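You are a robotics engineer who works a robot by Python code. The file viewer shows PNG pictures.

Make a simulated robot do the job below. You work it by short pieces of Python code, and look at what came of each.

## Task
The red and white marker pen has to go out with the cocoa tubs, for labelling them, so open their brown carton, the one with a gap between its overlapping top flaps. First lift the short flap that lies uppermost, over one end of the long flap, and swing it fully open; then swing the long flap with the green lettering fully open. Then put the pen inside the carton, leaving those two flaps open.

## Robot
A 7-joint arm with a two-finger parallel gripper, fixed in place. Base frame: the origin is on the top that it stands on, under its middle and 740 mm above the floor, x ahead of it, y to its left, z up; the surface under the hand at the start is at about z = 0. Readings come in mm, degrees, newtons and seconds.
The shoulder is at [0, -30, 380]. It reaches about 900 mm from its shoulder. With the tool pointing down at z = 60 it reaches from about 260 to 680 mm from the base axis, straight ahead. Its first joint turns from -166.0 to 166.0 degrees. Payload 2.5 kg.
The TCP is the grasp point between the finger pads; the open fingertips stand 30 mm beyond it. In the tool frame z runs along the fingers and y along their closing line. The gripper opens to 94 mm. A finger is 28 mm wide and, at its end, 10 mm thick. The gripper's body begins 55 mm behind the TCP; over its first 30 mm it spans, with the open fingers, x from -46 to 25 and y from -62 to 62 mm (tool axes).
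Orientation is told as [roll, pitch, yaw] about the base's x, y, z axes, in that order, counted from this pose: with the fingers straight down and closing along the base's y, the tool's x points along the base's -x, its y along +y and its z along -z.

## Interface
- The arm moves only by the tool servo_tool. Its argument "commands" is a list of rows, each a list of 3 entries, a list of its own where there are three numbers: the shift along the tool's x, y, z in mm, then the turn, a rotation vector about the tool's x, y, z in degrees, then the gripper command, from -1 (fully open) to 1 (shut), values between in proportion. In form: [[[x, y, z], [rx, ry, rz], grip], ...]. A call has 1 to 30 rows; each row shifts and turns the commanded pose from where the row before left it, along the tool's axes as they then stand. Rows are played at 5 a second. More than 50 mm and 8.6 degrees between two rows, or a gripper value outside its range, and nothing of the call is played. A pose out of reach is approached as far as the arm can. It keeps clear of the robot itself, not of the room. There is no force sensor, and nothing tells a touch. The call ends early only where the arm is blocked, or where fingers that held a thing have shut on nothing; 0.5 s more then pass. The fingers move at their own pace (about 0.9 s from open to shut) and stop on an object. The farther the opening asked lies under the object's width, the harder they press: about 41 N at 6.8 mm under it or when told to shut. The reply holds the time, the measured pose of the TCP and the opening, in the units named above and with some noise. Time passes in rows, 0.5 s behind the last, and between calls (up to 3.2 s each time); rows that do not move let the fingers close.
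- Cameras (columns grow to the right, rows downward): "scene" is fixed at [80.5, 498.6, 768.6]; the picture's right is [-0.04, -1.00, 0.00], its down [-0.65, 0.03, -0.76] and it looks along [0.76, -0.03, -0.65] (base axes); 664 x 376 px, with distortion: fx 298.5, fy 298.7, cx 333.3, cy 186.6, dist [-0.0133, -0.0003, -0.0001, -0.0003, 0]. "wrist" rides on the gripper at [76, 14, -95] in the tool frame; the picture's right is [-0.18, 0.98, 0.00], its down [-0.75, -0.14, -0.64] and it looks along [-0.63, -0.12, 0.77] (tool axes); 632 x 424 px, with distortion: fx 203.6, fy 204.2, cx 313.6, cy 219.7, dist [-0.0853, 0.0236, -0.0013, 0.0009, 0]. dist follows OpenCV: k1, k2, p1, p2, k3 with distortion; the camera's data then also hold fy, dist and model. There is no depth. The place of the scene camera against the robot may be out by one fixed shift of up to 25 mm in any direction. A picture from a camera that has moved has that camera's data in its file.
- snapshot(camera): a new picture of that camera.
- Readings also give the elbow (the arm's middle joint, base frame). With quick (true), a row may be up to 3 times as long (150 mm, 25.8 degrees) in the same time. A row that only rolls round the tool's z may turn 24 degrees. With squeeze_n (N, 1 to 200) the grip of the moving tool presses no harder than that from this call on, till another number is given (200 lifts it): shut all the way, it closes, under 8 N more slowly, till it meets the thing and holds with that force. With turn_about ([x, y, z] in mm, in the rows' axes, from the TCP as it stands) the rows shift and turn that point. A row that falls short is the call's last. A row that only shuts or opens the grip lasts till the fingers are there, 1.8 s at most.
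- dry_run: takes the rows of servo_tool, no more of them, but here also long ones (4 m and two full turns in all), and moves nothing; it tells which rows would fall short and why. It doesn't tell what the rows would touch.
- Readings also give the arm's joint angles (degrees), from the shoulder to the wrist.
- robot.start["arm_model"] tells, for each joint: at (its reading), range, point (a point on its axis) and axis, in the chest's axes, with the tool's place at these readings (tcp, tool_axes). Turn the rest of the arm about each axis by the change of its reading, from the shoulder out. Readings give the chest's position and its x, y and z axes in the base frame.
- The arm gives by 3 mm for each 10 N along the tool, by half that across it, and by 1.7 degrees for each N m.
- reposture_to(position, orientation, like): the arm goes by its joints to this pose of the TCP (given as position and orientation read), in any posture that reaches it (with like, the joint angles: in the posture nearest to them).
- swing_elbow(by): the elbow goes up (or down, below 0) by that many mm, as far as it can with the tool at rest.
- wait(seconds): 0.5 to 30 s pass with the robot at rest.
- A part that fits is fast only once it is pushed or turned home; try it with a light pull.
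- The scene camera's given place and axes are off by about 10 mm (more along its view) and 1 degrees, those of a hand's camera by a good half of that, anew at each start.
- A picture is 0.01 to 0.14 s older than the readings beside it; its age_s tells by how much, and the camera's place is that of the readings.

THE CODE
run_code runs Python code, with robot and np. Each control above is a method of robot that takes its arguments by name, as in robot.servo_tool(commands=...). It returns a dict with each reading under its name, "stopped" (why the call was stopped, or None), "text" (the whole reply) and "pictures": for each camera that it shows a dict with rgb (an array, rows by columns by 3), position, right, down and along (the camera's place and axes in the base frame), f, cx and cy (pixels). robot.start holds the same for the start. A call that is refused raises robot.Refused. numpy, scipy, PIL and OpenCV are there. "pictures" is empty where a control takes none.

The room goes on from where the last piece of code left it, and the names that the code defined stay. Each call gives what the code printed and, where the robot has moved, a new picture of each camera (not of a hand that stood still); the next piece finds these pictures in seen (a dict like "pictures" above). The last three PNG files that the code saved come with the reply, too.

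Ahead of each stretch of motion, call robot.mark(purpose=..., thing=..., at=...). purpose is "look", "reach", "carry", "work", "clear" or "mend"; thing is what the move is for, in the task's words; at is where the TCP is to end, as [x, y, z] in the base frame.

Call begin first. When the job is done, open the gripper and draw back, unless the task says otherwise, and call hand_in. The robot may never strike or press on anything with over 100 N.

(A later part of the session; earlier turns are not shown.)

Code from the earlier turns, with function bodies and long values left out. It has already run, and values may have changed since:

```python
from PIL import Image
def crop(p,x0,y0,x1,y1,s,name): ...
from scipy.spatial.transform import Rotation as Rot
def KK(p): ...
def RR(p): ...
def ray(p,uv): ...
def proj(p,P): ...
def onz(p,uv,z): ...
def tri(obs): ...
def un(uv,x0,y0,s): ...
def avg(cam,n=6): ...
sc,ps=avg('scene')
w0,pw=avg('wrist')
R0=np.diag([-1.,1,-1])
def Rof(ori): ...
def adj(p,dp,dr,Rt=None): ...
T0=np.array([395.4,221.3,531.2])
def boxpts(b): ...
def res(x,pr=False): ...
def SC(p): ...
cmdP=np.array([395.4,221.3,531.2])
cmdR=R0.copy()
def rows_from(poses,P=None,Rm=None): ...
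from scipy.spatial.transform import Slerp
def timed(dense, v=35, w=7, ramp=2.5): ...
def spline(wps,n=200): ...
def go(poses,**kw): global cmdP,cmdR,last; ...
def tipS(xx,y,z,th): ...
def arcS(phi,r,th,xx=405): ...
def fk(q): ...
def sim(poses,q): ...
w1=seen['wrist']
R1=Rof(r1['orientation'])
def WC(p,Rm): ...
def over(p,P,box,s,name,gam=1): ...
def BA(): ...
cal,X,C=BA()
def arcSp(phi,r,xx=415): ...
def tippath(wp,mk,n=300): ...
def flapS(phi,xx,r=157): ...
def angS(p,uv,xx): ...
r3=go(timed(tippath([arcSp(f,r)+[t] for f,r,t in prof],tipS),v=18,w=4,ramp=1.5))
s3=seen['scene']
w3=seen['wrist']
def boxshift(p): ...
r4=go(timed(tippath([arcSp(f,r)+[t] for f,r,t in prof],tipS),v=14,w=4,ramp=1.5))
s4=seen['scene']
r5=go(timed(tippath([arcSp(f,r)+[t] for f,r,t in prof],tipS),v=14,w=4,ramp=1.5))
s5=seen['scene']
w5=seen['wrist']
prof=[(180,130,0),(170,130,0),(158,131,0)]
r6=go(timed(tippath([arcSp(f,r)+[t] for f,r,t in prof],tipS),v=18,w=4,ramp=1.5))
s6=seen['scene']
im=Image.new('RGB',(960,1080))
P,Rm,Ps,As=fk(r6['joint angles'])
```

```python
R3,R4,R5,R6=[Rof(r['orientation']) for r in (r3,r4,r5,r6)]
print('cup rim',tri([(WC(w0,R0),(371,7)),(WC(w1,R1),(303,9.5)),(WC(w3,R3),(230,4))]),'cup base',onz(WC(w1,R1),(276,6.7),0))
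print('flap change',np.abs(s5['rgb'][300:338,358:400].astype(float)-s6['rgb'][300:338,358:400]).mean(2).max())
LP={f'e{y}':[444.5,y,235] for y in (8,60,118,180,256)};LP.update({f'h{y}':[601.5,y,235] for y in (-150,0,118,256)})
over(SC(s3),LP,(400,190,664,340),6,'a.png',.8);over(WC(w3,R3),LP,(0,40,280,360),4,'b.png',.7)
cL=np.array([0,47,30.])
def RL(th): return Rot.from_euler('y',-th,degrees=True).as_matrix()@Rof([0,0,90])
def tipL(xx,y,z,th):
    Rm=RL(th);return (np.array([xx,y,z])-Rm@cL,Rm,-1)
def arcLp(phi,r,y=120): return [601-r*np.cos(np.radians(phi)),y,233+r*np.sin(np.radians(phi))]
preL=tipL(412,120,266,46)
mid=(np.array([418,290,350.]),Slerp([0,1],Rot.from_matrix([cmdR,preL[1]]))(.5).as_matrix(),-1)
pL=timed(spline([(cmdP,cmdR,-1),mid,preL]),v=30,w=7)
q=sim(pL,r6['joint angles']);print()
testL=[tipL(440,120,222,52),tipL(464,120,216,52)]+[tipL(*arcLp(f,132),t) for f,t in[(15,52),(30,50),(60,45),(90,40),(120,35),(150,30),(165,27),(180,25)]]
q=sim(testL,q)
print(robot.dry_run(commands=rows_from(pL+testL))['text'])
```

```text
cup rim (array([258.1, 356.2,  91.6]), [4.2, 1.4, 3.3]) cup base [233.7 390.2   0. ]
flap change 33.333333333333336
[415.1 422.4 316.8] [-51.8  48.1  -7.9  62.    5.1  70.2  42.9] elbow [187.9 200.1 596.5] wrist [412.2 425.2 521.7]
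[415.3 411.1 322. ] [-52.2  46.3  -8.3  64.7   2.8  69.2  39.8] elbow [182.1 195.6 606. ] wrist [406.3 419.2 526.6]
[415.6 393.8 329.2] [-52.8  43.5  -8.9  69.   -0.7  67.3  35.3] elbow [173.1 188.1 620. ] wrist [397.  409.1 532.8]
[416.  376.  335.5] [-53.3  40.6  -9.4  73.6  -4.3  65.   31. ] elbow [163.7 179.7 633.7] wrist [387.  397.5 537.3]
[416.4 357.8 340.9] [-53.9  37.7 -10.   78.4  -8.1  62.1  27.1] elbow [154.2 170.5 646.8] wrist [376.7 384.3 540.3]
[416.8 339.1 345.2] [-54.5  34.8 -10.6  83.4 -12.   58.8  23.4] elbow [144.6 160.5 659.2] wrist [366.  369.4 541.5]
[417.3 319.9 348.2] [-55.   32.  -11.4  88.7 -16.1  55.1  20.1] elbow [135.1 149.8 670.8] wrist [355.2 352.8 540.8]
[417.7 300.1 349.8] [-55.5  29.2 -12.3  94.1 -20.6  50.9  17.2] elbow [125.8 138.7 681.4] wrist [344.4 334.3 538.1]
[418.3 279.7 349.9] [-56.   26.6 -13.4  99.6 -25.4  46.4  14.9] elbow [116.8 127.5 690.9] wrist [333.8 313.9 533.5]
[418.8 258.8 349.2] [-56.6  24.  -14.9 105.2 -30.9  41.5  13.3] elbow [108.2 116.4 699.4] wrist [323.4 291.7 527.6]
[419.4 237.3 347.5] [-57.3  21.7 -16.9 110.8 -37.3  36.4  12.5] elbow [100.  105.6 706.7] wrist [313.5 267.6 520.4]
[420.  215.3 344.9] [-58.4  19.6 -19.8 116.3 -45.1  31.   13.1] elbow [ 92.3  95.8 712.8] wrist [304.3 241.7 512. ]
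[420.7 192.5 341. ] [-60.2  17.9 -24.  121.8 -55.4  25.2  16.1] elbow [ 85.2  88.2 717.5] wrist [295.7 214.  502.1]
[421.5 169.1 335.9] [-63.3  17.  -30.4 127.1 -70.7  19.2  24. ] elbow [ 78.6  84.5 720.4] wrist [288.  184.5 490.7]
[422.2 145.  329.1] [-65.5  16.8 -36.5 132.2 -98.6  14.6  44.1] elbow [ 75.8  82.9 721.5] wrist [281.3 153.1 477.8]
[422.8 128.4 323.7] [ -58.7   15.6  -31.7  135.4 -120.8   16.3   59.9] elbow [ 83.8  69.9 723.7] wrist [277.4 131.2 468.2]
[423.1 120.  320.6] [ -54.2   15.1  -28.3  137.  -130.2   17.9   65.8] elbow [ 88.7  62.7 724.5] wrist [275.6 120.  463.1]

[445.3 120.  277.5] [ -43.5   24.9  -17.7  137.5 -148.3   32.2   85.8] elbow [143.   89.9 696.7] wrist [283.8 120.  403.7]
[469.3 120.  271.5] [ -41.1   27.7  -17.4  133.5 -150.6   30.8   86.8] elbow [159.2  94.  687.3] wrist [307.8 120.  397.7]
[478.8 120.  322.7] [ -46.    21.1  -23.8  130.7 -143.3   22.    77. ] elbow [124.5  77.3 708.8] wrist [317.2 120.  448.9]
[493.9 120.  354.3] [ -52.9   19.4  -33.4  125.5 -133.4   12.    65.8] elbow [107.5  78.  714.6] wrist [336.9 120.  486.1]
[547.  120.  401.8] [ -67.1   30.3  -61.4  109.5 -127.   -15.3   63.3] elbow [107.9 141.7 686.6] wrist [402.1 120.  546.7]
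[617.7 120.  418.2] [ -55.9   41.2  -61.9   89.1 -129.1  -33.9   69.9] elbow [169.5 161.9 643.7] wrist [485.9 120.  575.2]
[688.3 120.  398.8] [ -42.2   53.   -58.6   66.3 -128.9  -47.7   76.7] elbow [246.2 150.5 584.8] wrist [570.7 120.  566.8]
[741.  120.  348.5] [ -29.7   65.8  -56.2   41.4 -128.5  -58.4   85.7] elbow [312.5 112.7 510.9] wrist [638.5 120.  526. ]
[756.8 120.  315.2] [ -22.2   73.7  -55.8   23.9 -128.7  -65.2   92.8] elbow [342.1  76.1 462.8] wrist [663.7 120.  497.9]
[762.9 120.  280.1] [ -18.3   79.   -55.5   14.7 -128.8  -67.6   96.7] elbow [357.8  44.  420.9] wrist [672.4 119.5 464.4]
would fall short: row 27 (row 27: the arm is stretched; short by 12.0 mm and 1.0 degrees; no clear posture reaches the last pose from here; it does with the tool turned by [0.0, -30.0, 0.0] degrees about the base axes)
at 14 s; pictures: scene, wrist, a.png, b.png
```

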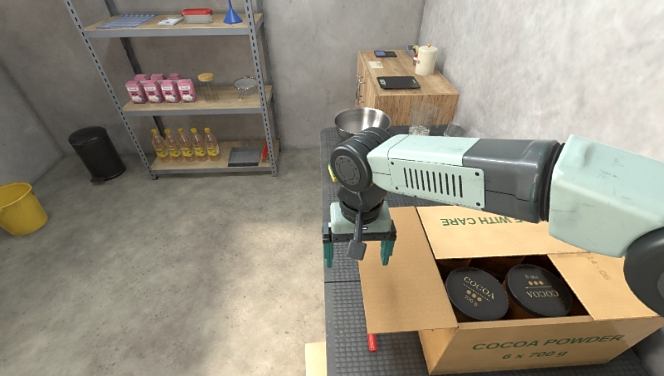

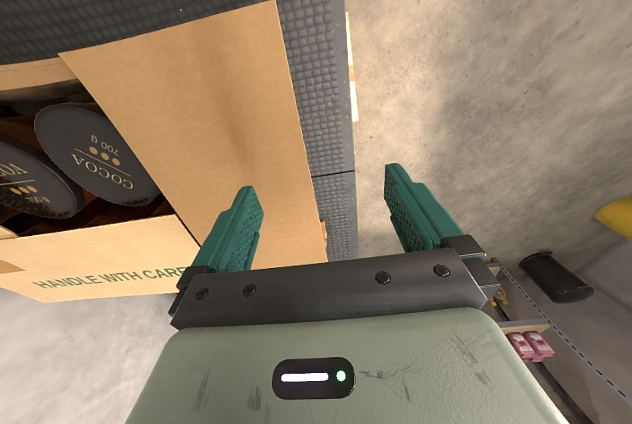

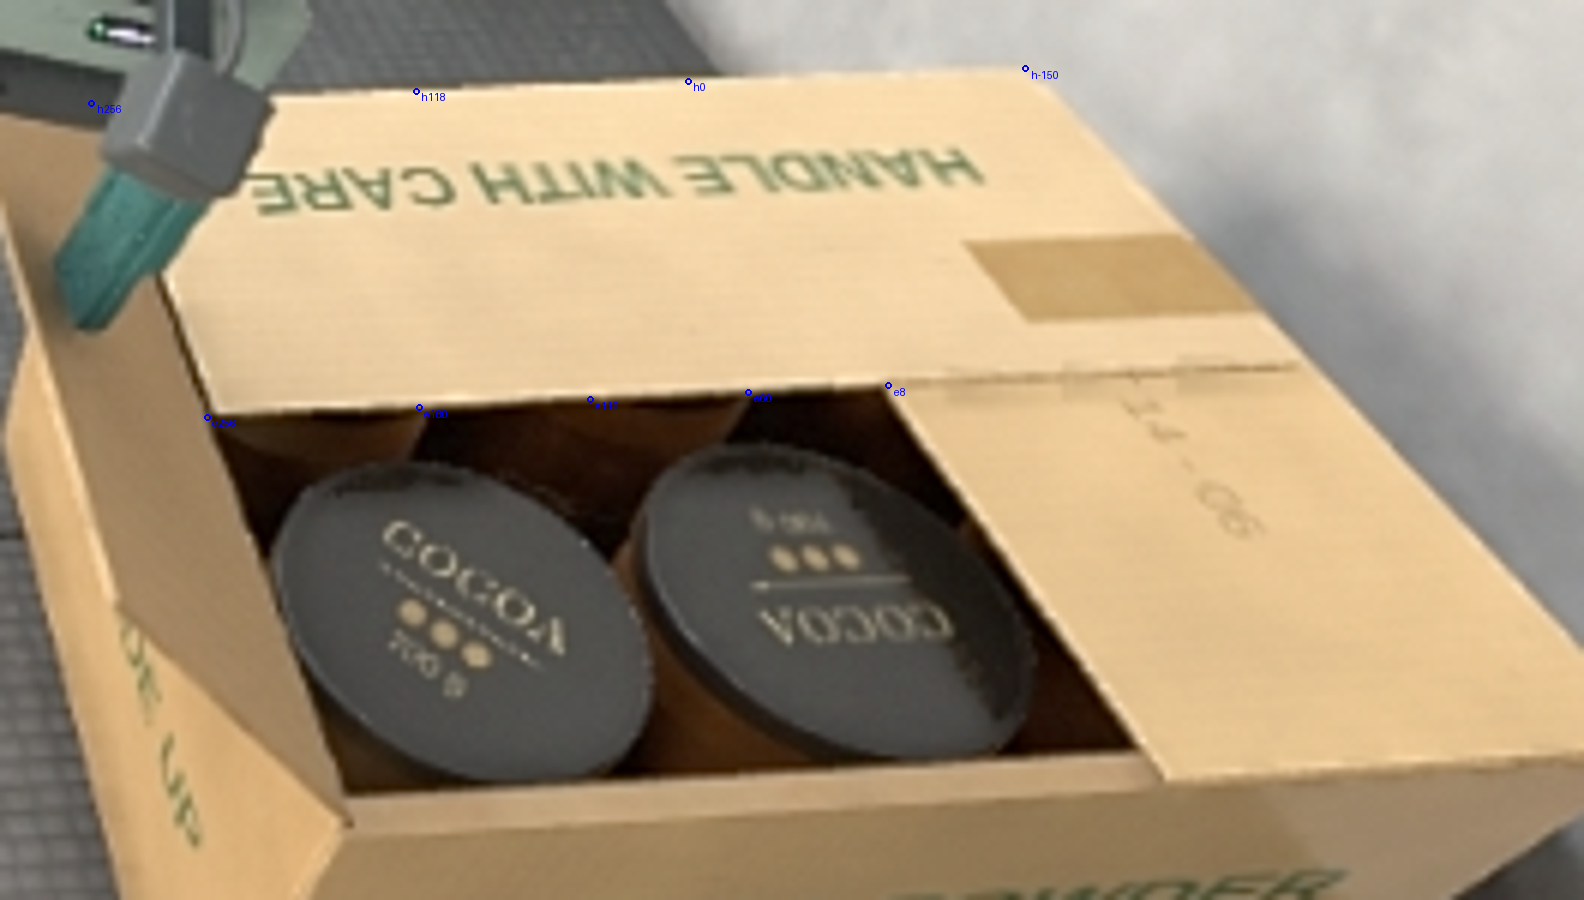

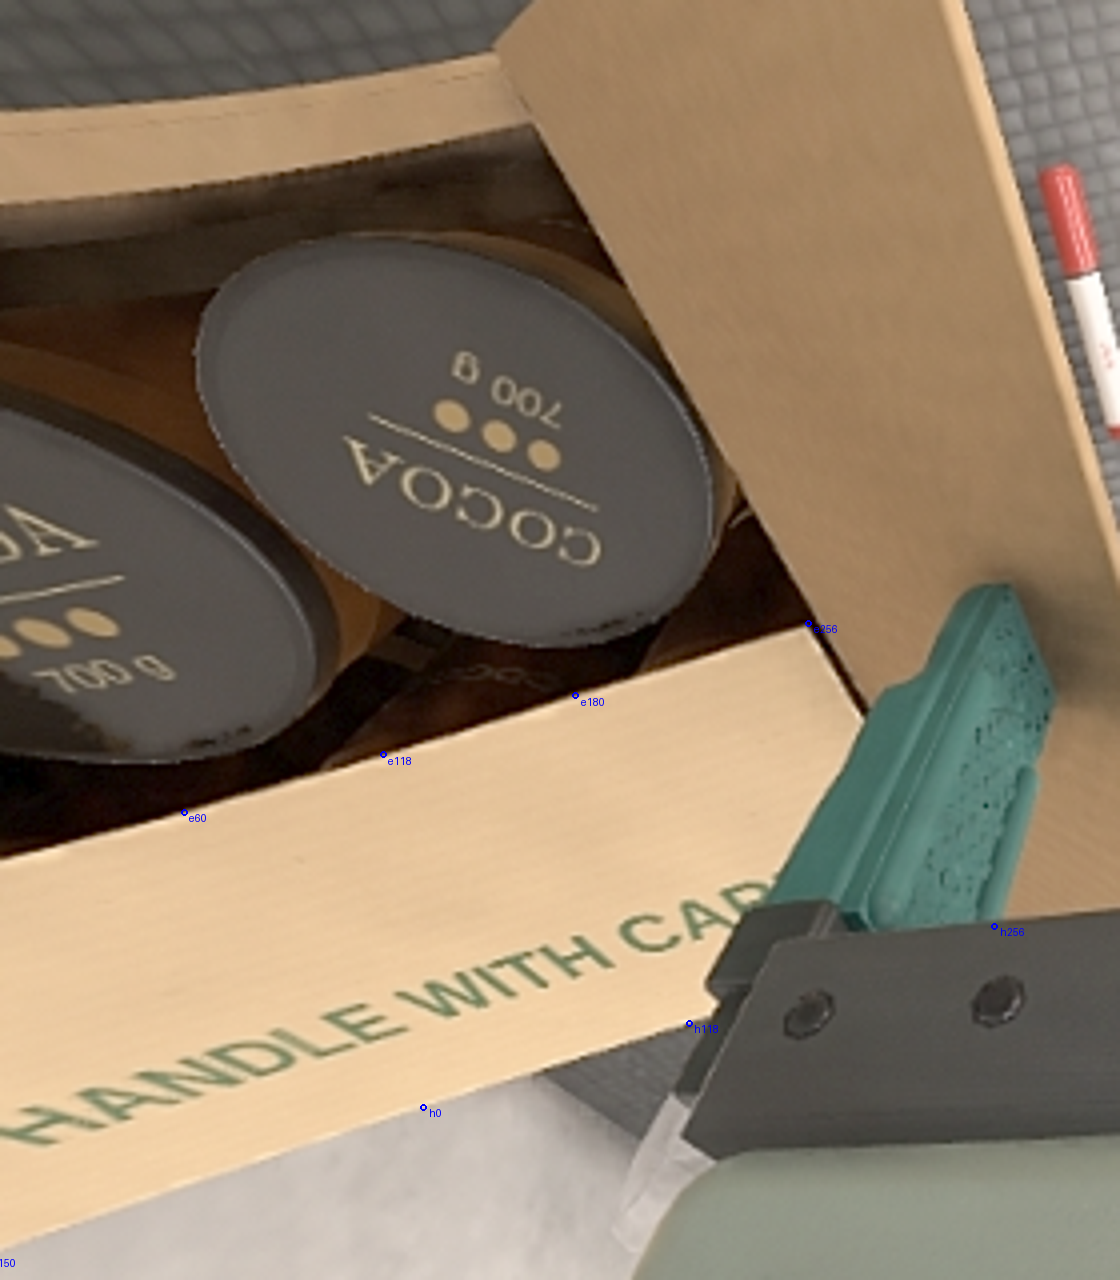

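```python
def boxg(x0,x1,y0,y1,z0,z1,n=4): return np.array(np.meshgrid(np.linspace(x0,x1,n),np.linspace(y0,y1,n+2),np.linspace(z0,z1,n))).reshape(3,-1).T
ang=np.linspace(0,2*np.pi,16,endpoint=False)
def cylg(r,z0,z1,n=4): return np.array([[r*np.cos(a),r*np.sin(a),z] for a in ang for z in np.linspace(z0,z1,n)])
HAND=np.r_[boxg(-46,25,-58,58,-105,-55),cylg(38,-180,-105,6),boxg(66,107,-4,36,-130,-85),boxg(35,85,-5,20,-150,-120)]
def ikall(p,r,psi):
    # elbow swivel psi (deg, + = towards +y/outwards); returns elbow, wrist, forearm axis, elbow axis
    Sh=np.array([0,-30,380.]);W=p-205*r[:,2];v=W-Sh;d=np.linalg.norm(v);a,b=367.6,326.3
    if d>a+b-3: return None
    u=v/d;e1=np.array([0,0,1.])-u[2]*u;e1/=np.linalg.norm(e1);e2=np.cross(e1,u)
    l=(a*a-b*b+d*d)/(2*d);h=np.sqrt(a*a-l*l);n=np.cos(np.radians(psi))*e1+np.sin(np.radians(psi))*e2
    E=Sh+l*u+h*n;ax=np.cross(n,u);f=(W-E)/b;f=Rot.from_rotvec(ax*np.radians(6.6)).apply(f)
    return E,W,f,ax
def armpts(p,r,psi):
    k=ikall(p,r,psi)
    if k is None: return None
    E,W,f,ax=k;j6=np.cross(f,r[:,2]);j6/=np.linalg.norm(j6);n=np.cross(j6,f)
    A=[p+HAND@r.T,W+cylg(33,-48,48)@np.array([f,n,j6]),W+boxg(-30,30,-36,36,-130,-20,5)@np.array([n,j6,f]),W+cylg(48,-320,-130,6)@np.array([n,j6,f])]
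    return np.concatenate(A)
def dbox(Q,lo,hi):
    q=np.maximum(np.array(lo)-Q,Q-np.array(hi));return (np.linalg.norm(np.maximum(q,0),axis=1)+np.minimum(q.max(1),0)).min()
cup=[200,358,60,95]
def dcup(Q):
    q=np.c_[np.hypot(Q[:,0]-cup[0],Q[:,1]-cup[1])-cup[2],Q[:,2]-cup[3]];return (np.linalg.norm(np.maximum(q,0),axis=1)+np.minimum(q.max(1),0)).min()
def clear(p,r,psi):
    Q=armpts(p,r,psi)
    if Q is None: return np.array([-99]*4)
    return np.array([dbox(Q,[301,260,230],[603,418,238]),dbox(Q,[301,-152,0],[603,261,236]),dcup(Q),Q[:,2].min()])
def grasp(gx,tilt,yaw,roll,flip):
    Rm=Rot.from_euler('x',-roll,degrees=True).as_matrix()@Rot.from_euler('z',-yaw,degrees=True).as_matrix()@Rot.from_euler('y',-tilt,degrees=True).as_matrix()@Rof([0,0,180*flip])
    c=np.array([-13.5 if flip else 13.5,0,30]);return np.array([gx,379,3+19*abs(np.sin(np.radians(roll)))*.7])-Rm@c,Rm
import itertools
for flip in (0,1):
  for yaw,roll in [(0,0),(8,5),(12,8)]:
    for psi in (0,15,35):
        best=max(((clear(*grasp(gx,t,yaw,roll,flip),psi).min(),gx,t) for gx in range(370,441,10) for t in range(24,62,2)))
        print(flip,yaw,roll,psi,best[1:],clear(*grasp(best[1],best[2],yaw,roll,flip),psi))
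print(ikall(cmdP,cmdR,8)[0],r6['elbow'])
```

```text
0 0 0 0 (440, 48) [ 1.2 60.   0.5 10.5]
0 0 0 15 (440, 44) [ 1.4 60.   3.9 20.8]
0 0 0 35 (440, 44) [ 4.2 60.   3.9 20.8]
0 8 5 0 (430, 48) [ 4.2 72.8  7.4  6.7]
0 8 5 15 (430, 48) [ 9.9 72.8  7.4  6.7]
0 8 5 35 (440, 48) [10.7 72.8 15.1  6.7]
0 12 8 0 (410, 46) [13.2 80.1  8.8  8.2]
0 12 8 15 (410, 44) [15.2 79.4 10.  13.3]
0 12 8 35 (410, 44) [12.8 79.4 10.  13.3]
1 0 0 0 (410, 46) [19.6 60.  16.9 38.7]
1 0 0 15 (420, 46) [20.9 60.  22.5 38.7]
1 0 0 35 (430, 48) [28.  60.  23.5 35.7]
1 8 5 0 (420, 50) [19.  73.7 18.3 27.7]
1 8 5 15 (410, 46) [22.  73.1 22.8 33.7]
1 8 5 35 (420, 48) [19.  73.4 20.2 30.7]
1 12 8 0 (410, 48) [21.  81.4 18.5 26.9]
1 12 8 15 (410, 46) [21.2 81.  20.9 29.9]
1 12 8 35 (420, 48) [23.5 81.4 22.6 26.9]
[187.1 205.8 591. ] [193.3, 201.5, 592.4]
at 14 s; pictures: none, as the robot has not moved
```

```python
def RL2(th,az):
    t,a=np.radians([th,az]);z=np.array([np.sin(t)*np.cos(a),np.sin(t)*np.sin(a),-np.cos(t)]);y=np.cross([0,1,0],z);y/=np.linalg.norm(y);return np.c_[np.cross(y,z),y,z]
def tipL(xx,y,z,th,da=None):
    Rm=RL2(th,np.degrees(np.arctan2(y+30,xx))+(DA if da is None else da));return (np.array([xx,y,z])-Rm@cL,Rm,-1)
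DA=3
preL=tipL(408,116,266,48)
print(np.round(preL[1],2).tolist())
mid=(np.array([418,280,350.]),Rot.from_rotvec(np.radians(20)*np.array([np.sin(.62),-np.cos(.62),0])).as_matrix()@Rof([0,0,48]),-1)
pL=timed(spline([(cmdP,cmdR,-1),mid,preL]),v=30,w=7)
q=sim(pL,r6['joint angles']);print()
testL=[tipL(440,116,222,55),tipL(464,116,217,55)]+[tipL(*arcLp(f,132,116),t) for f,t in[(0,55),(15,54),(30,52),(45,50),(60,48),(90,44),(120,42),(150,40),(165,40),(177,40)]]
q=sim(testL,q)
print(robot.dry_run(commands=rows_from(pL+testL))['text'])
```

```text
[[0.21, -0.7, 0.69], [-0.96, 0.0, 0.29], [-0.2, -0.72, -0.67]]
[415.1 421.9 316.7] [-51.3  47.4  -7.5  63.4   5.6  68.6  42.2] elbow [187.7 196.6 600.4] wrist [412.2 420.2 521.7]
[415.4 409.6 321.9] [-50.7  44.3  -7.   68.5   4.5  64.8  37.7] elbow [182.  185.1 616.1] wrist [406.5 404.5 526.6]
[415.9 390.8 329. ] [-49.5  39.9  -6.1  75.4   2.8  59.4  31. ] elbow [173.8 167.5 636.8] wrist [398.3 380.6 533. ]
[416.3 371.5 335.4] [-48.   35.9  -5.1  81.7   1.3  54.3  24.4] elbow [166.1 149.4 654.6] wrist [390.2 356.2 538.2]
[416.7 351.9 340.8] [-46.1  32.1  -4.   87.5  -0.2  49.4  17.6] elbow [158.7 131.1 669.9] wrist [382.6 331.2 541.9]
[417.1 331.8 345.1] [-43.8  28.7  -2.7  93.   -1.3  44.6  10.5] elbow [151.6 112.7 683. ] wrist [375.4 305.6 544.2]
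[417.5 311.2 348.2] [-40.9  25.5  -1.2  98.2  -2.1  39.9   3. ] elbow [145.   94.5 694. ] wrist [368.9 279.4 544.8]
[417.8 290.1 349.8] [-37.3  22.6   0.7 103.1  -2.2  35.4  -5.4] elbow [139.1  76.5 703.2] wrist [363.3 252.3 543.8]
[418.2 268.6 349.9] [-32.9  20.1   3.1 107.7  -1.7  30.9 -14.5] elbow [133.9  59.1 710.6] wrist [358.2 224.9 541. ]
[418.5 246.9 349.1] [-28.8  17.8   5.2 112.2  -1.6  26.3 -23.2] elbow [127.6  43.9 716.7] wrist [351.4 199.1 536.8]
[418.8 225.6 347.5] [-25.   15.8   6.9 116.6  -2.2  21.3 -31.1] elbow [120.6  31.1 721.9] wrist [342.9 175.2 531.1]
[419.1 204.8 345. ] [-21.5  14.    8.2 121.   -3.3  15.8 -38. ] elbow [113.7  20.5 725.9] wrist [333.1 152.8 523.6]
[419.4 184.5 341.7] [-18.4  12.5   9.2 125.3  -5.3   9.7 -43.9] elbow [107.5  11.9 729. ] wrist [322.4 131.4 514.3]
[419.6 164.8 337.5] [-16.2  11.4   8.9 129.6  -8.6   2.9 -48.2] elbow [102.7   5.9 731.1] wrist [311.3 110.6 502.9]
[419.9 145.4 332.5] [-17.   10.8   5.2 133.8 -12.4  -4.6 -51.9] elbow [ 99.7   4.  732.2] wrist [300.3  90.1 489.6]
[420.1 126.3 326.6] [-18.8  10.9   0.2 137.8 -14.2 -12.9 -57.6] elbow [100.3   4.3 732. ] wrist [289.7  69.5 474.2]
[420.2 113.7 322.1] [-19.   11.5  -2.3 140.3 -15.1 -18.9 -62. ] elbow [103.9   4.1 731. ] wrist [282.9  55.7 462.9]
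[420.3 107.4 319.7] [-18.8  11.9  -3.3 141.5 -15.7 -21.9 -64.1] elbow [106.8   4.  730.1] wrist [279.7  48.6 456.9]

[445.4 107.1 276.8] [-20.4  24.   -6.4 141.7 -10.7 -41.2 -71. ] elbow [172.7  29.8 699. ] wrist [289.   45.9 394.4]
[469.1 107.4 271.9] [-20.   26.6  -6.6 137.5 -10.9 -39.6 -70.7] elbow [186.5  33.1 690.5] wrist [311.8  48.7 389.4]
[474.1 107.5 287.9] [-19.8  24.2  -6.5 136.5 -11.6 -36.1 -70.2] elbow [174.2  28.1 698.5] wrist [316.6  49.3 405.5]
[479.5 107.6 322. ] [-18.9  18.8  -5.6 134.2 -13.8 -27.6 -67.9] elbow [146.1  16.2 714.2] wrist [323.8  50.6 442.5]
[494.4 108.  353.6] [-16.3  15.6  -2.9 129.  -18.4 -17.2 -63.2] elbow [129.1   5.7 722.3] wrist [342.4  53.6 479.9]
[517.1 108.5 380.8] [ -9.1  14.9   4.8 122.  -26.   -7.4 -56. ] elbow [128.1  -6.3 723.8] wrist [368.7  57.3 512.5]
[546.2 109.  401.5] [  2.9  17.4  18.6 113.7 -31.1   2.3 -52.8] elbow [143.2 -25.3 718.5] wrist [401.5  61.3 538.7]
[615.5 110.  418.5] [  8.9  27.5  28.3  94.6 -29.9  18.3 -58.1] elbow [198.5 -43.3 689.1] wrist [479.1  69.2 566. ]
[683.1 110.7 400.4] [  6.1  39.5  28.   77.1 -31.   26.8 -61.5] elbow [258.2 -39.9 641.5] wrist [550.9  74.4 552.8]
[733.1 111.2 351.6] [  3.2  51.3  27.3  62.7 -32.   31.4 -64.4] elbow [306.6 -29.9 582.9] wrist [605.6  78.1 508.7]
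[746.3 111.2 319.8] [  2.2  55.5  26.3  59.9 -32.8  29.9 -64.5] elbow [320.7 -25.9 559.7] wrist [618.6  78.6 476.8]
[750.6 111.2 292.5] [  1.6  57.9  25.1  59.6 -33.6  27.5 -63.8] elbow [328.2 -23.6 545.6] wrist [622.9  78.8 449.6]
every row is in reach
at 14 s; pictures: scene, wrist
```

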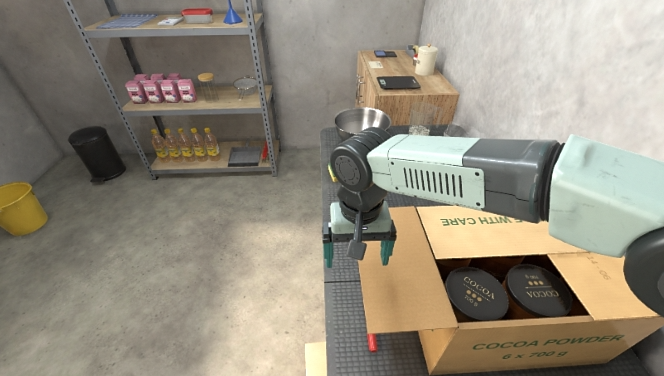

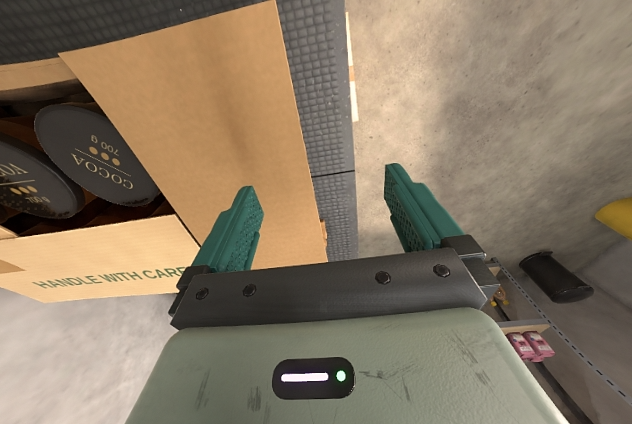

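```python
FING=np.r_[boxg(-14,14,47,57,0,30,2),boxg(-14,14,-57,-47,0,30,2)]
print([round((p+np.r_[HAND,FING]@r.T)[:,2].min()) for p,r,g in pL+testL])
robot.mark(purpose="reach",thing="the long flap with the green lettering",at=[float(v) for v in preL[0]])
r7=go(pL)
```

```text
[286, 290, 296, 302, 308, 313, 314, 314, 312, 308, 302, 296, 289, 281, 273, 265, 259, 256, 211, 207, 223, 257, 289, 317, 338, 356, 339, 291, 259, 232]
time_s: 18.5
position: [420.3, 106.8, 320.3]
orientation: [-47.0, -11.7, 102.0]
opening: 94.0
joint angles: [-20.0, 12.0, -4.8, 141.6, -16.5, -22.2, -63.2]
elbow: [106.6, 3.2, 730.2]
joints allow a turn about the tool's z of: [360.0, -210.0]
chest position: [-0.4, 0.3, 380.0]
chest axes: [[1.0, 0.0, 0.0], [0.0, 1.0, 0.0], [0.0, 0.0, 1.0]]
stopped None err [ 0.  -0.6  0.6] rot err [ 0.2 -0.  -0.1]
at 18 s; pictures: scene, wrist
```

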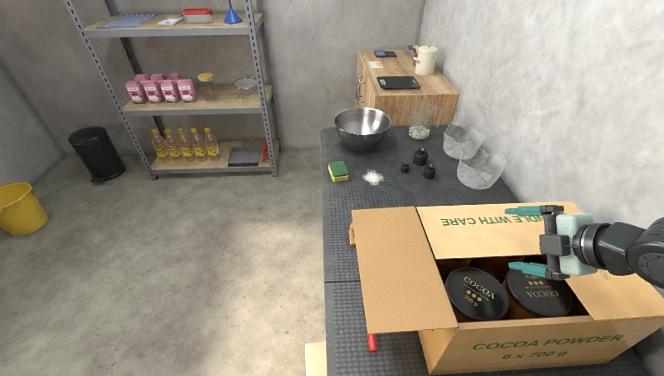

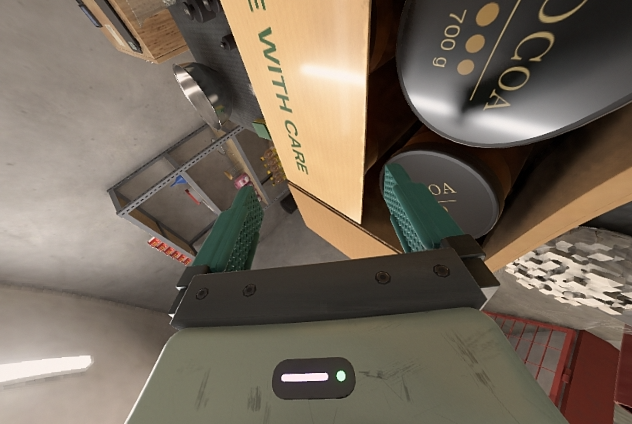

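```python
s7=seen['scene'];w7=seen['wrist'];R7=Rof(r7['orientation'])
over(WC(w7,R7),{**LP,'dot':X['dot']},(232,0,632,340),4,'a.png',.7)
over(SC(s7),{i:cmdP+cmdR@np.array(v) for i,v in enumerate([(-46,0,-55),(-46,0,-85),(-25,55,-55),(-25,-55,-55),(0,0,-205)])},(480,180,664,320),8,'b.png',.7)
print(angS(SC(s7),(367,332.5),301.6))
```

```text
(np.float64(180.5), np.float64(0.2))
at 18 s; pictures: a.png, b.png
```

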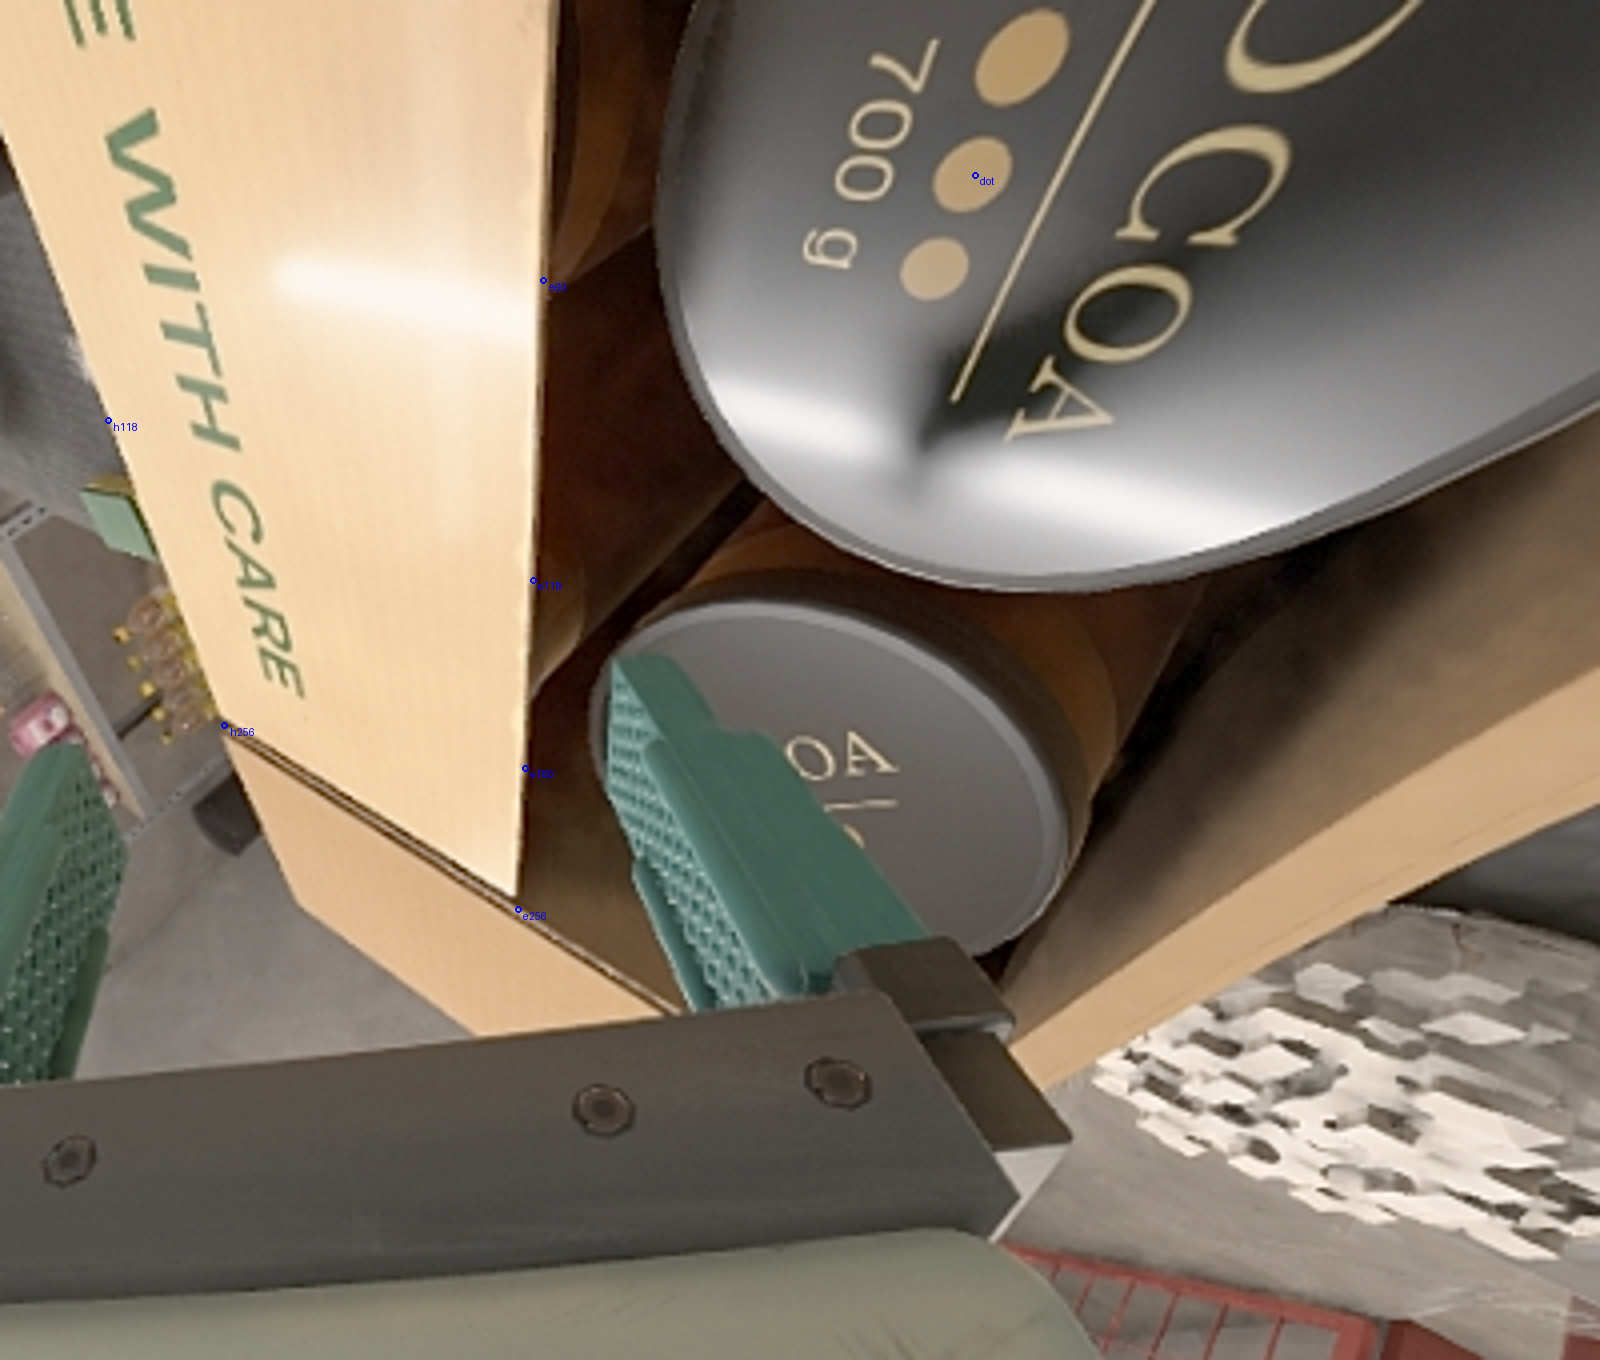

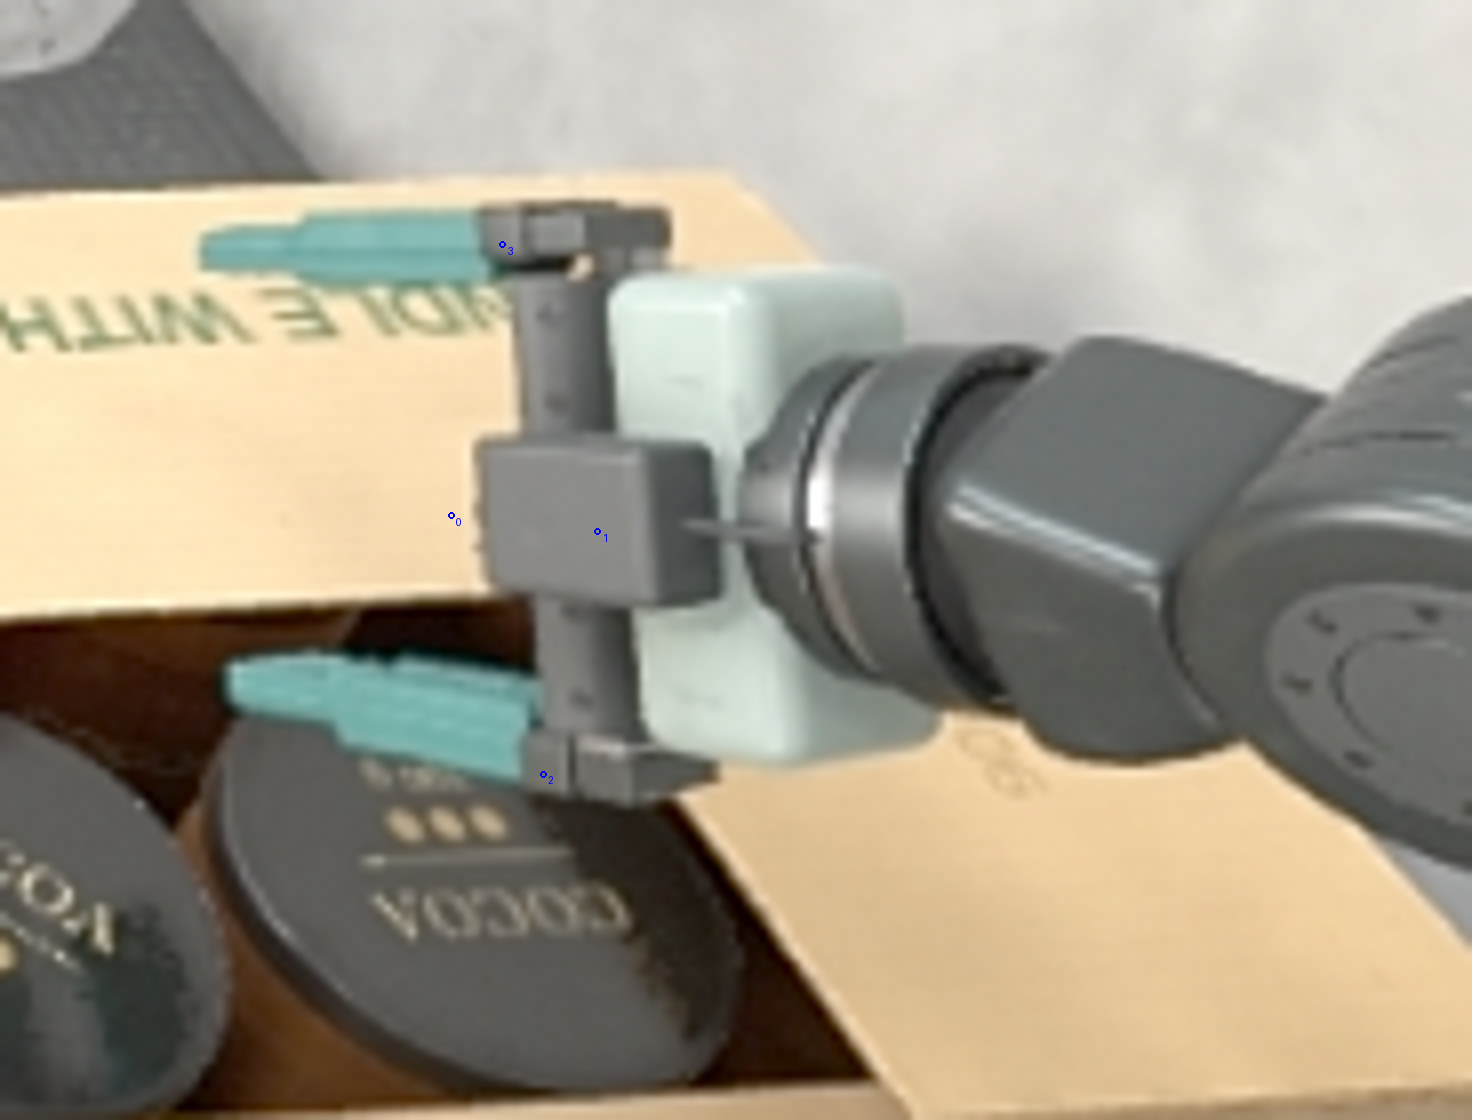

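```python
ins=timed(tippath([[408,116,266,48],[432,117,229,53.5],[447,118,219.5,55],[465,118,219,55]],tipL),v=13,w=4,ramp=1.5)
lift=timed(tippath([[465,118,219,55]]+[arcLp(f,r,118)+[t] for f,r,t in [(0,135.5,55),(15,135,54),(30,134,52),(45,133,50),(60,132,48),(75,131,46),(85,130,44.5)]],tipL),v=16,w=4,ramp=1.5)
print(len(ins),len(lift),robot.dry_run(commands=rows_from(ins+lift))['text'])
robot.mark(purpose="work",thing="the long flap with the green lettering",at=[float(v) for v in lift[-1][0]])
r8=go(ins+lift)
```

```text
7 15 every row is in reach
time_s: 23.3
position: [603.7, 109.8, 416.4]
orientation: [-43.8, -8.7, 98.2]
opening: 94.0
joint angles: [8.5, 25.7, 27.2, 98.0, -29.3, 15.8, -57.8]
elbow: [191.4, -39.6, 693.3]
joints allow a turn about the tool's z of: [310.0, -140.0]
chest position: [-0.4, 0.3, 380.0]
chest axes: [[1.0, 0.0, 0.0], [0.0, 1.0, 0.0], [0.0, 0.0, 1.0]]
stopped None err [-0.1 -2.   0.3] rot err [0.1 0.  0. ]
at 23 s; pictures: scene, wrist
```

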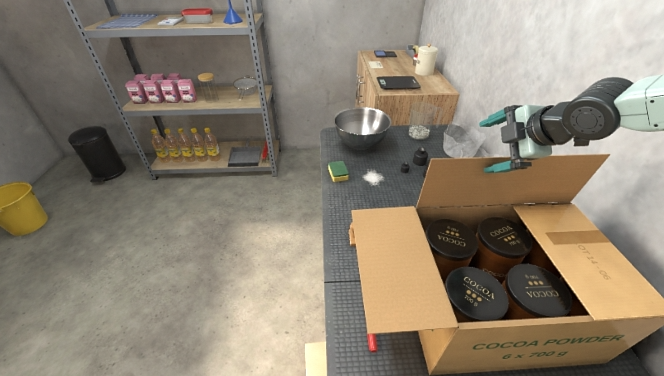

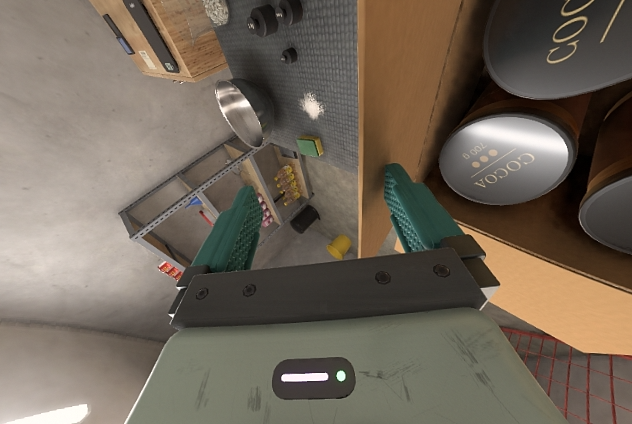

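```python
s8=seen['scene'];w8=seen['wrist'];R8=Rof(r8['orientation']);print(boxshift(s8))
sw=timed(tippath([arcLp(f,r,118)+[t] for f,r,t in [(85,130,44.5),(100,130,43),(115,130,42),(130,130,41),(145,131,40),(160,132,40),(176,133,40)]],tipL),v=17,w=4,ramp=2.5)
print(len(sw),robot.dry_run(commands=rows_from(sw))['text'],(sw[-1][0]+FING@sw[-1][1].T)[:,2].min())
robot.mark(purpose="work",thing="the long flap with the green lettering",at=[float(v) for v in sw[-1][0]])
r9=go(sw)
```

```text
(0, 0, 0.996)
15 every row is in reach 234.23335042229155
time_s: 26.6
position: [751.2, 113.4, 295.2]
orientation: [-39.7, -7.3, 96.1]
opening: 94.0
joint angles: [1.3, 57.9, 24.7, 59.2, -32.3, 27.6, -64.8]
elbow: [329.8, -23.4, 547.0]
joints allow a turn about the tool's z of: [290.0, -120.0]
chest position: [-0.4, 0.3, 380.0]
chest axes: [[1.0, 0.0, 0.0], [0.0, 1.0, 0.0], [0.0, 0.0, 1.0]]
stopped None err [-0.3  0.2  0.3] rot err [ 0.2 -0.2  0.2]
at 27 s; pictures: scene, wrist
```

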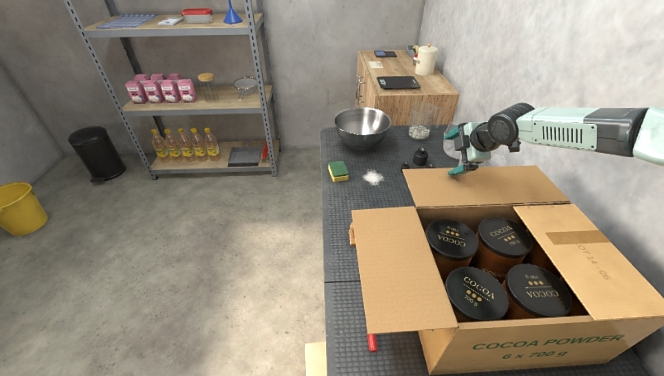

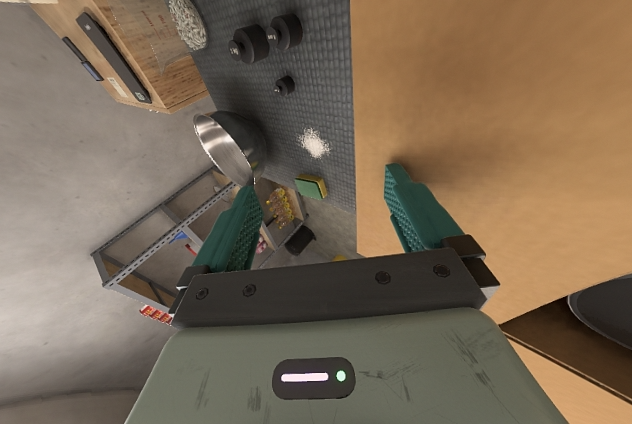

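```python
s9=seen['scene'];print(boxshift(s9))
def angL(p,uv,y):
    a=np.arange(0,271,.5);e=np.linalg.norm(proj(p,[[601-157*np.cos(np.radians(f)),y,233.5+157*np.sin(np.radians(f))] for f in a])-uv,axis=1);return a[e.argmin()],round(e.min(),1)
print(angL(SC(s9),(402,169),253),angL(SC(s9),(536,166),-150))
wA=WC(w0,R0);cpos=R0.T@(wA['position']-T0);cax=R0.T@RR(wA);print(cpos)
CUBE=cpos+np.array(list(itertools.product((-14,14),(-14,14),(-28,0))))@cax.T
extra={'cable':(72,5,-148),'br':(38,5,-140),'b1':(27,55,-103),'b2':(-27,55,-103),'b3':(25,55,-55),'b4':(-25,55,-70)}
over(SC(sc),{**{i:T0+R0@v for i,v in enumerate(CUBE)},**{k:T0+R0@np.array(v) for k,v in extra.items()}},(470,20,650,150),8,'a.png',.7)
T3=np.array(r3['position'])
over(SC(s3),{**{i:T3+R3@v for i,v in enumerate(CUBE)},**{k:T3+R3@np.array(v) for k,v in extra.items()}},(340,80,520,260),7,'b.png',.7)
crop(s9,344,150,664,376,5,'c.png')
```

```text
(0, 0, 0.996)
(np.float64(179.5), np.float64(0.1)) (np.float64(181.0), np.float64(0.3))
[ 78.5  10.8 -97.9]
at 27 s; pictures: a.png, b.png, c.png
```

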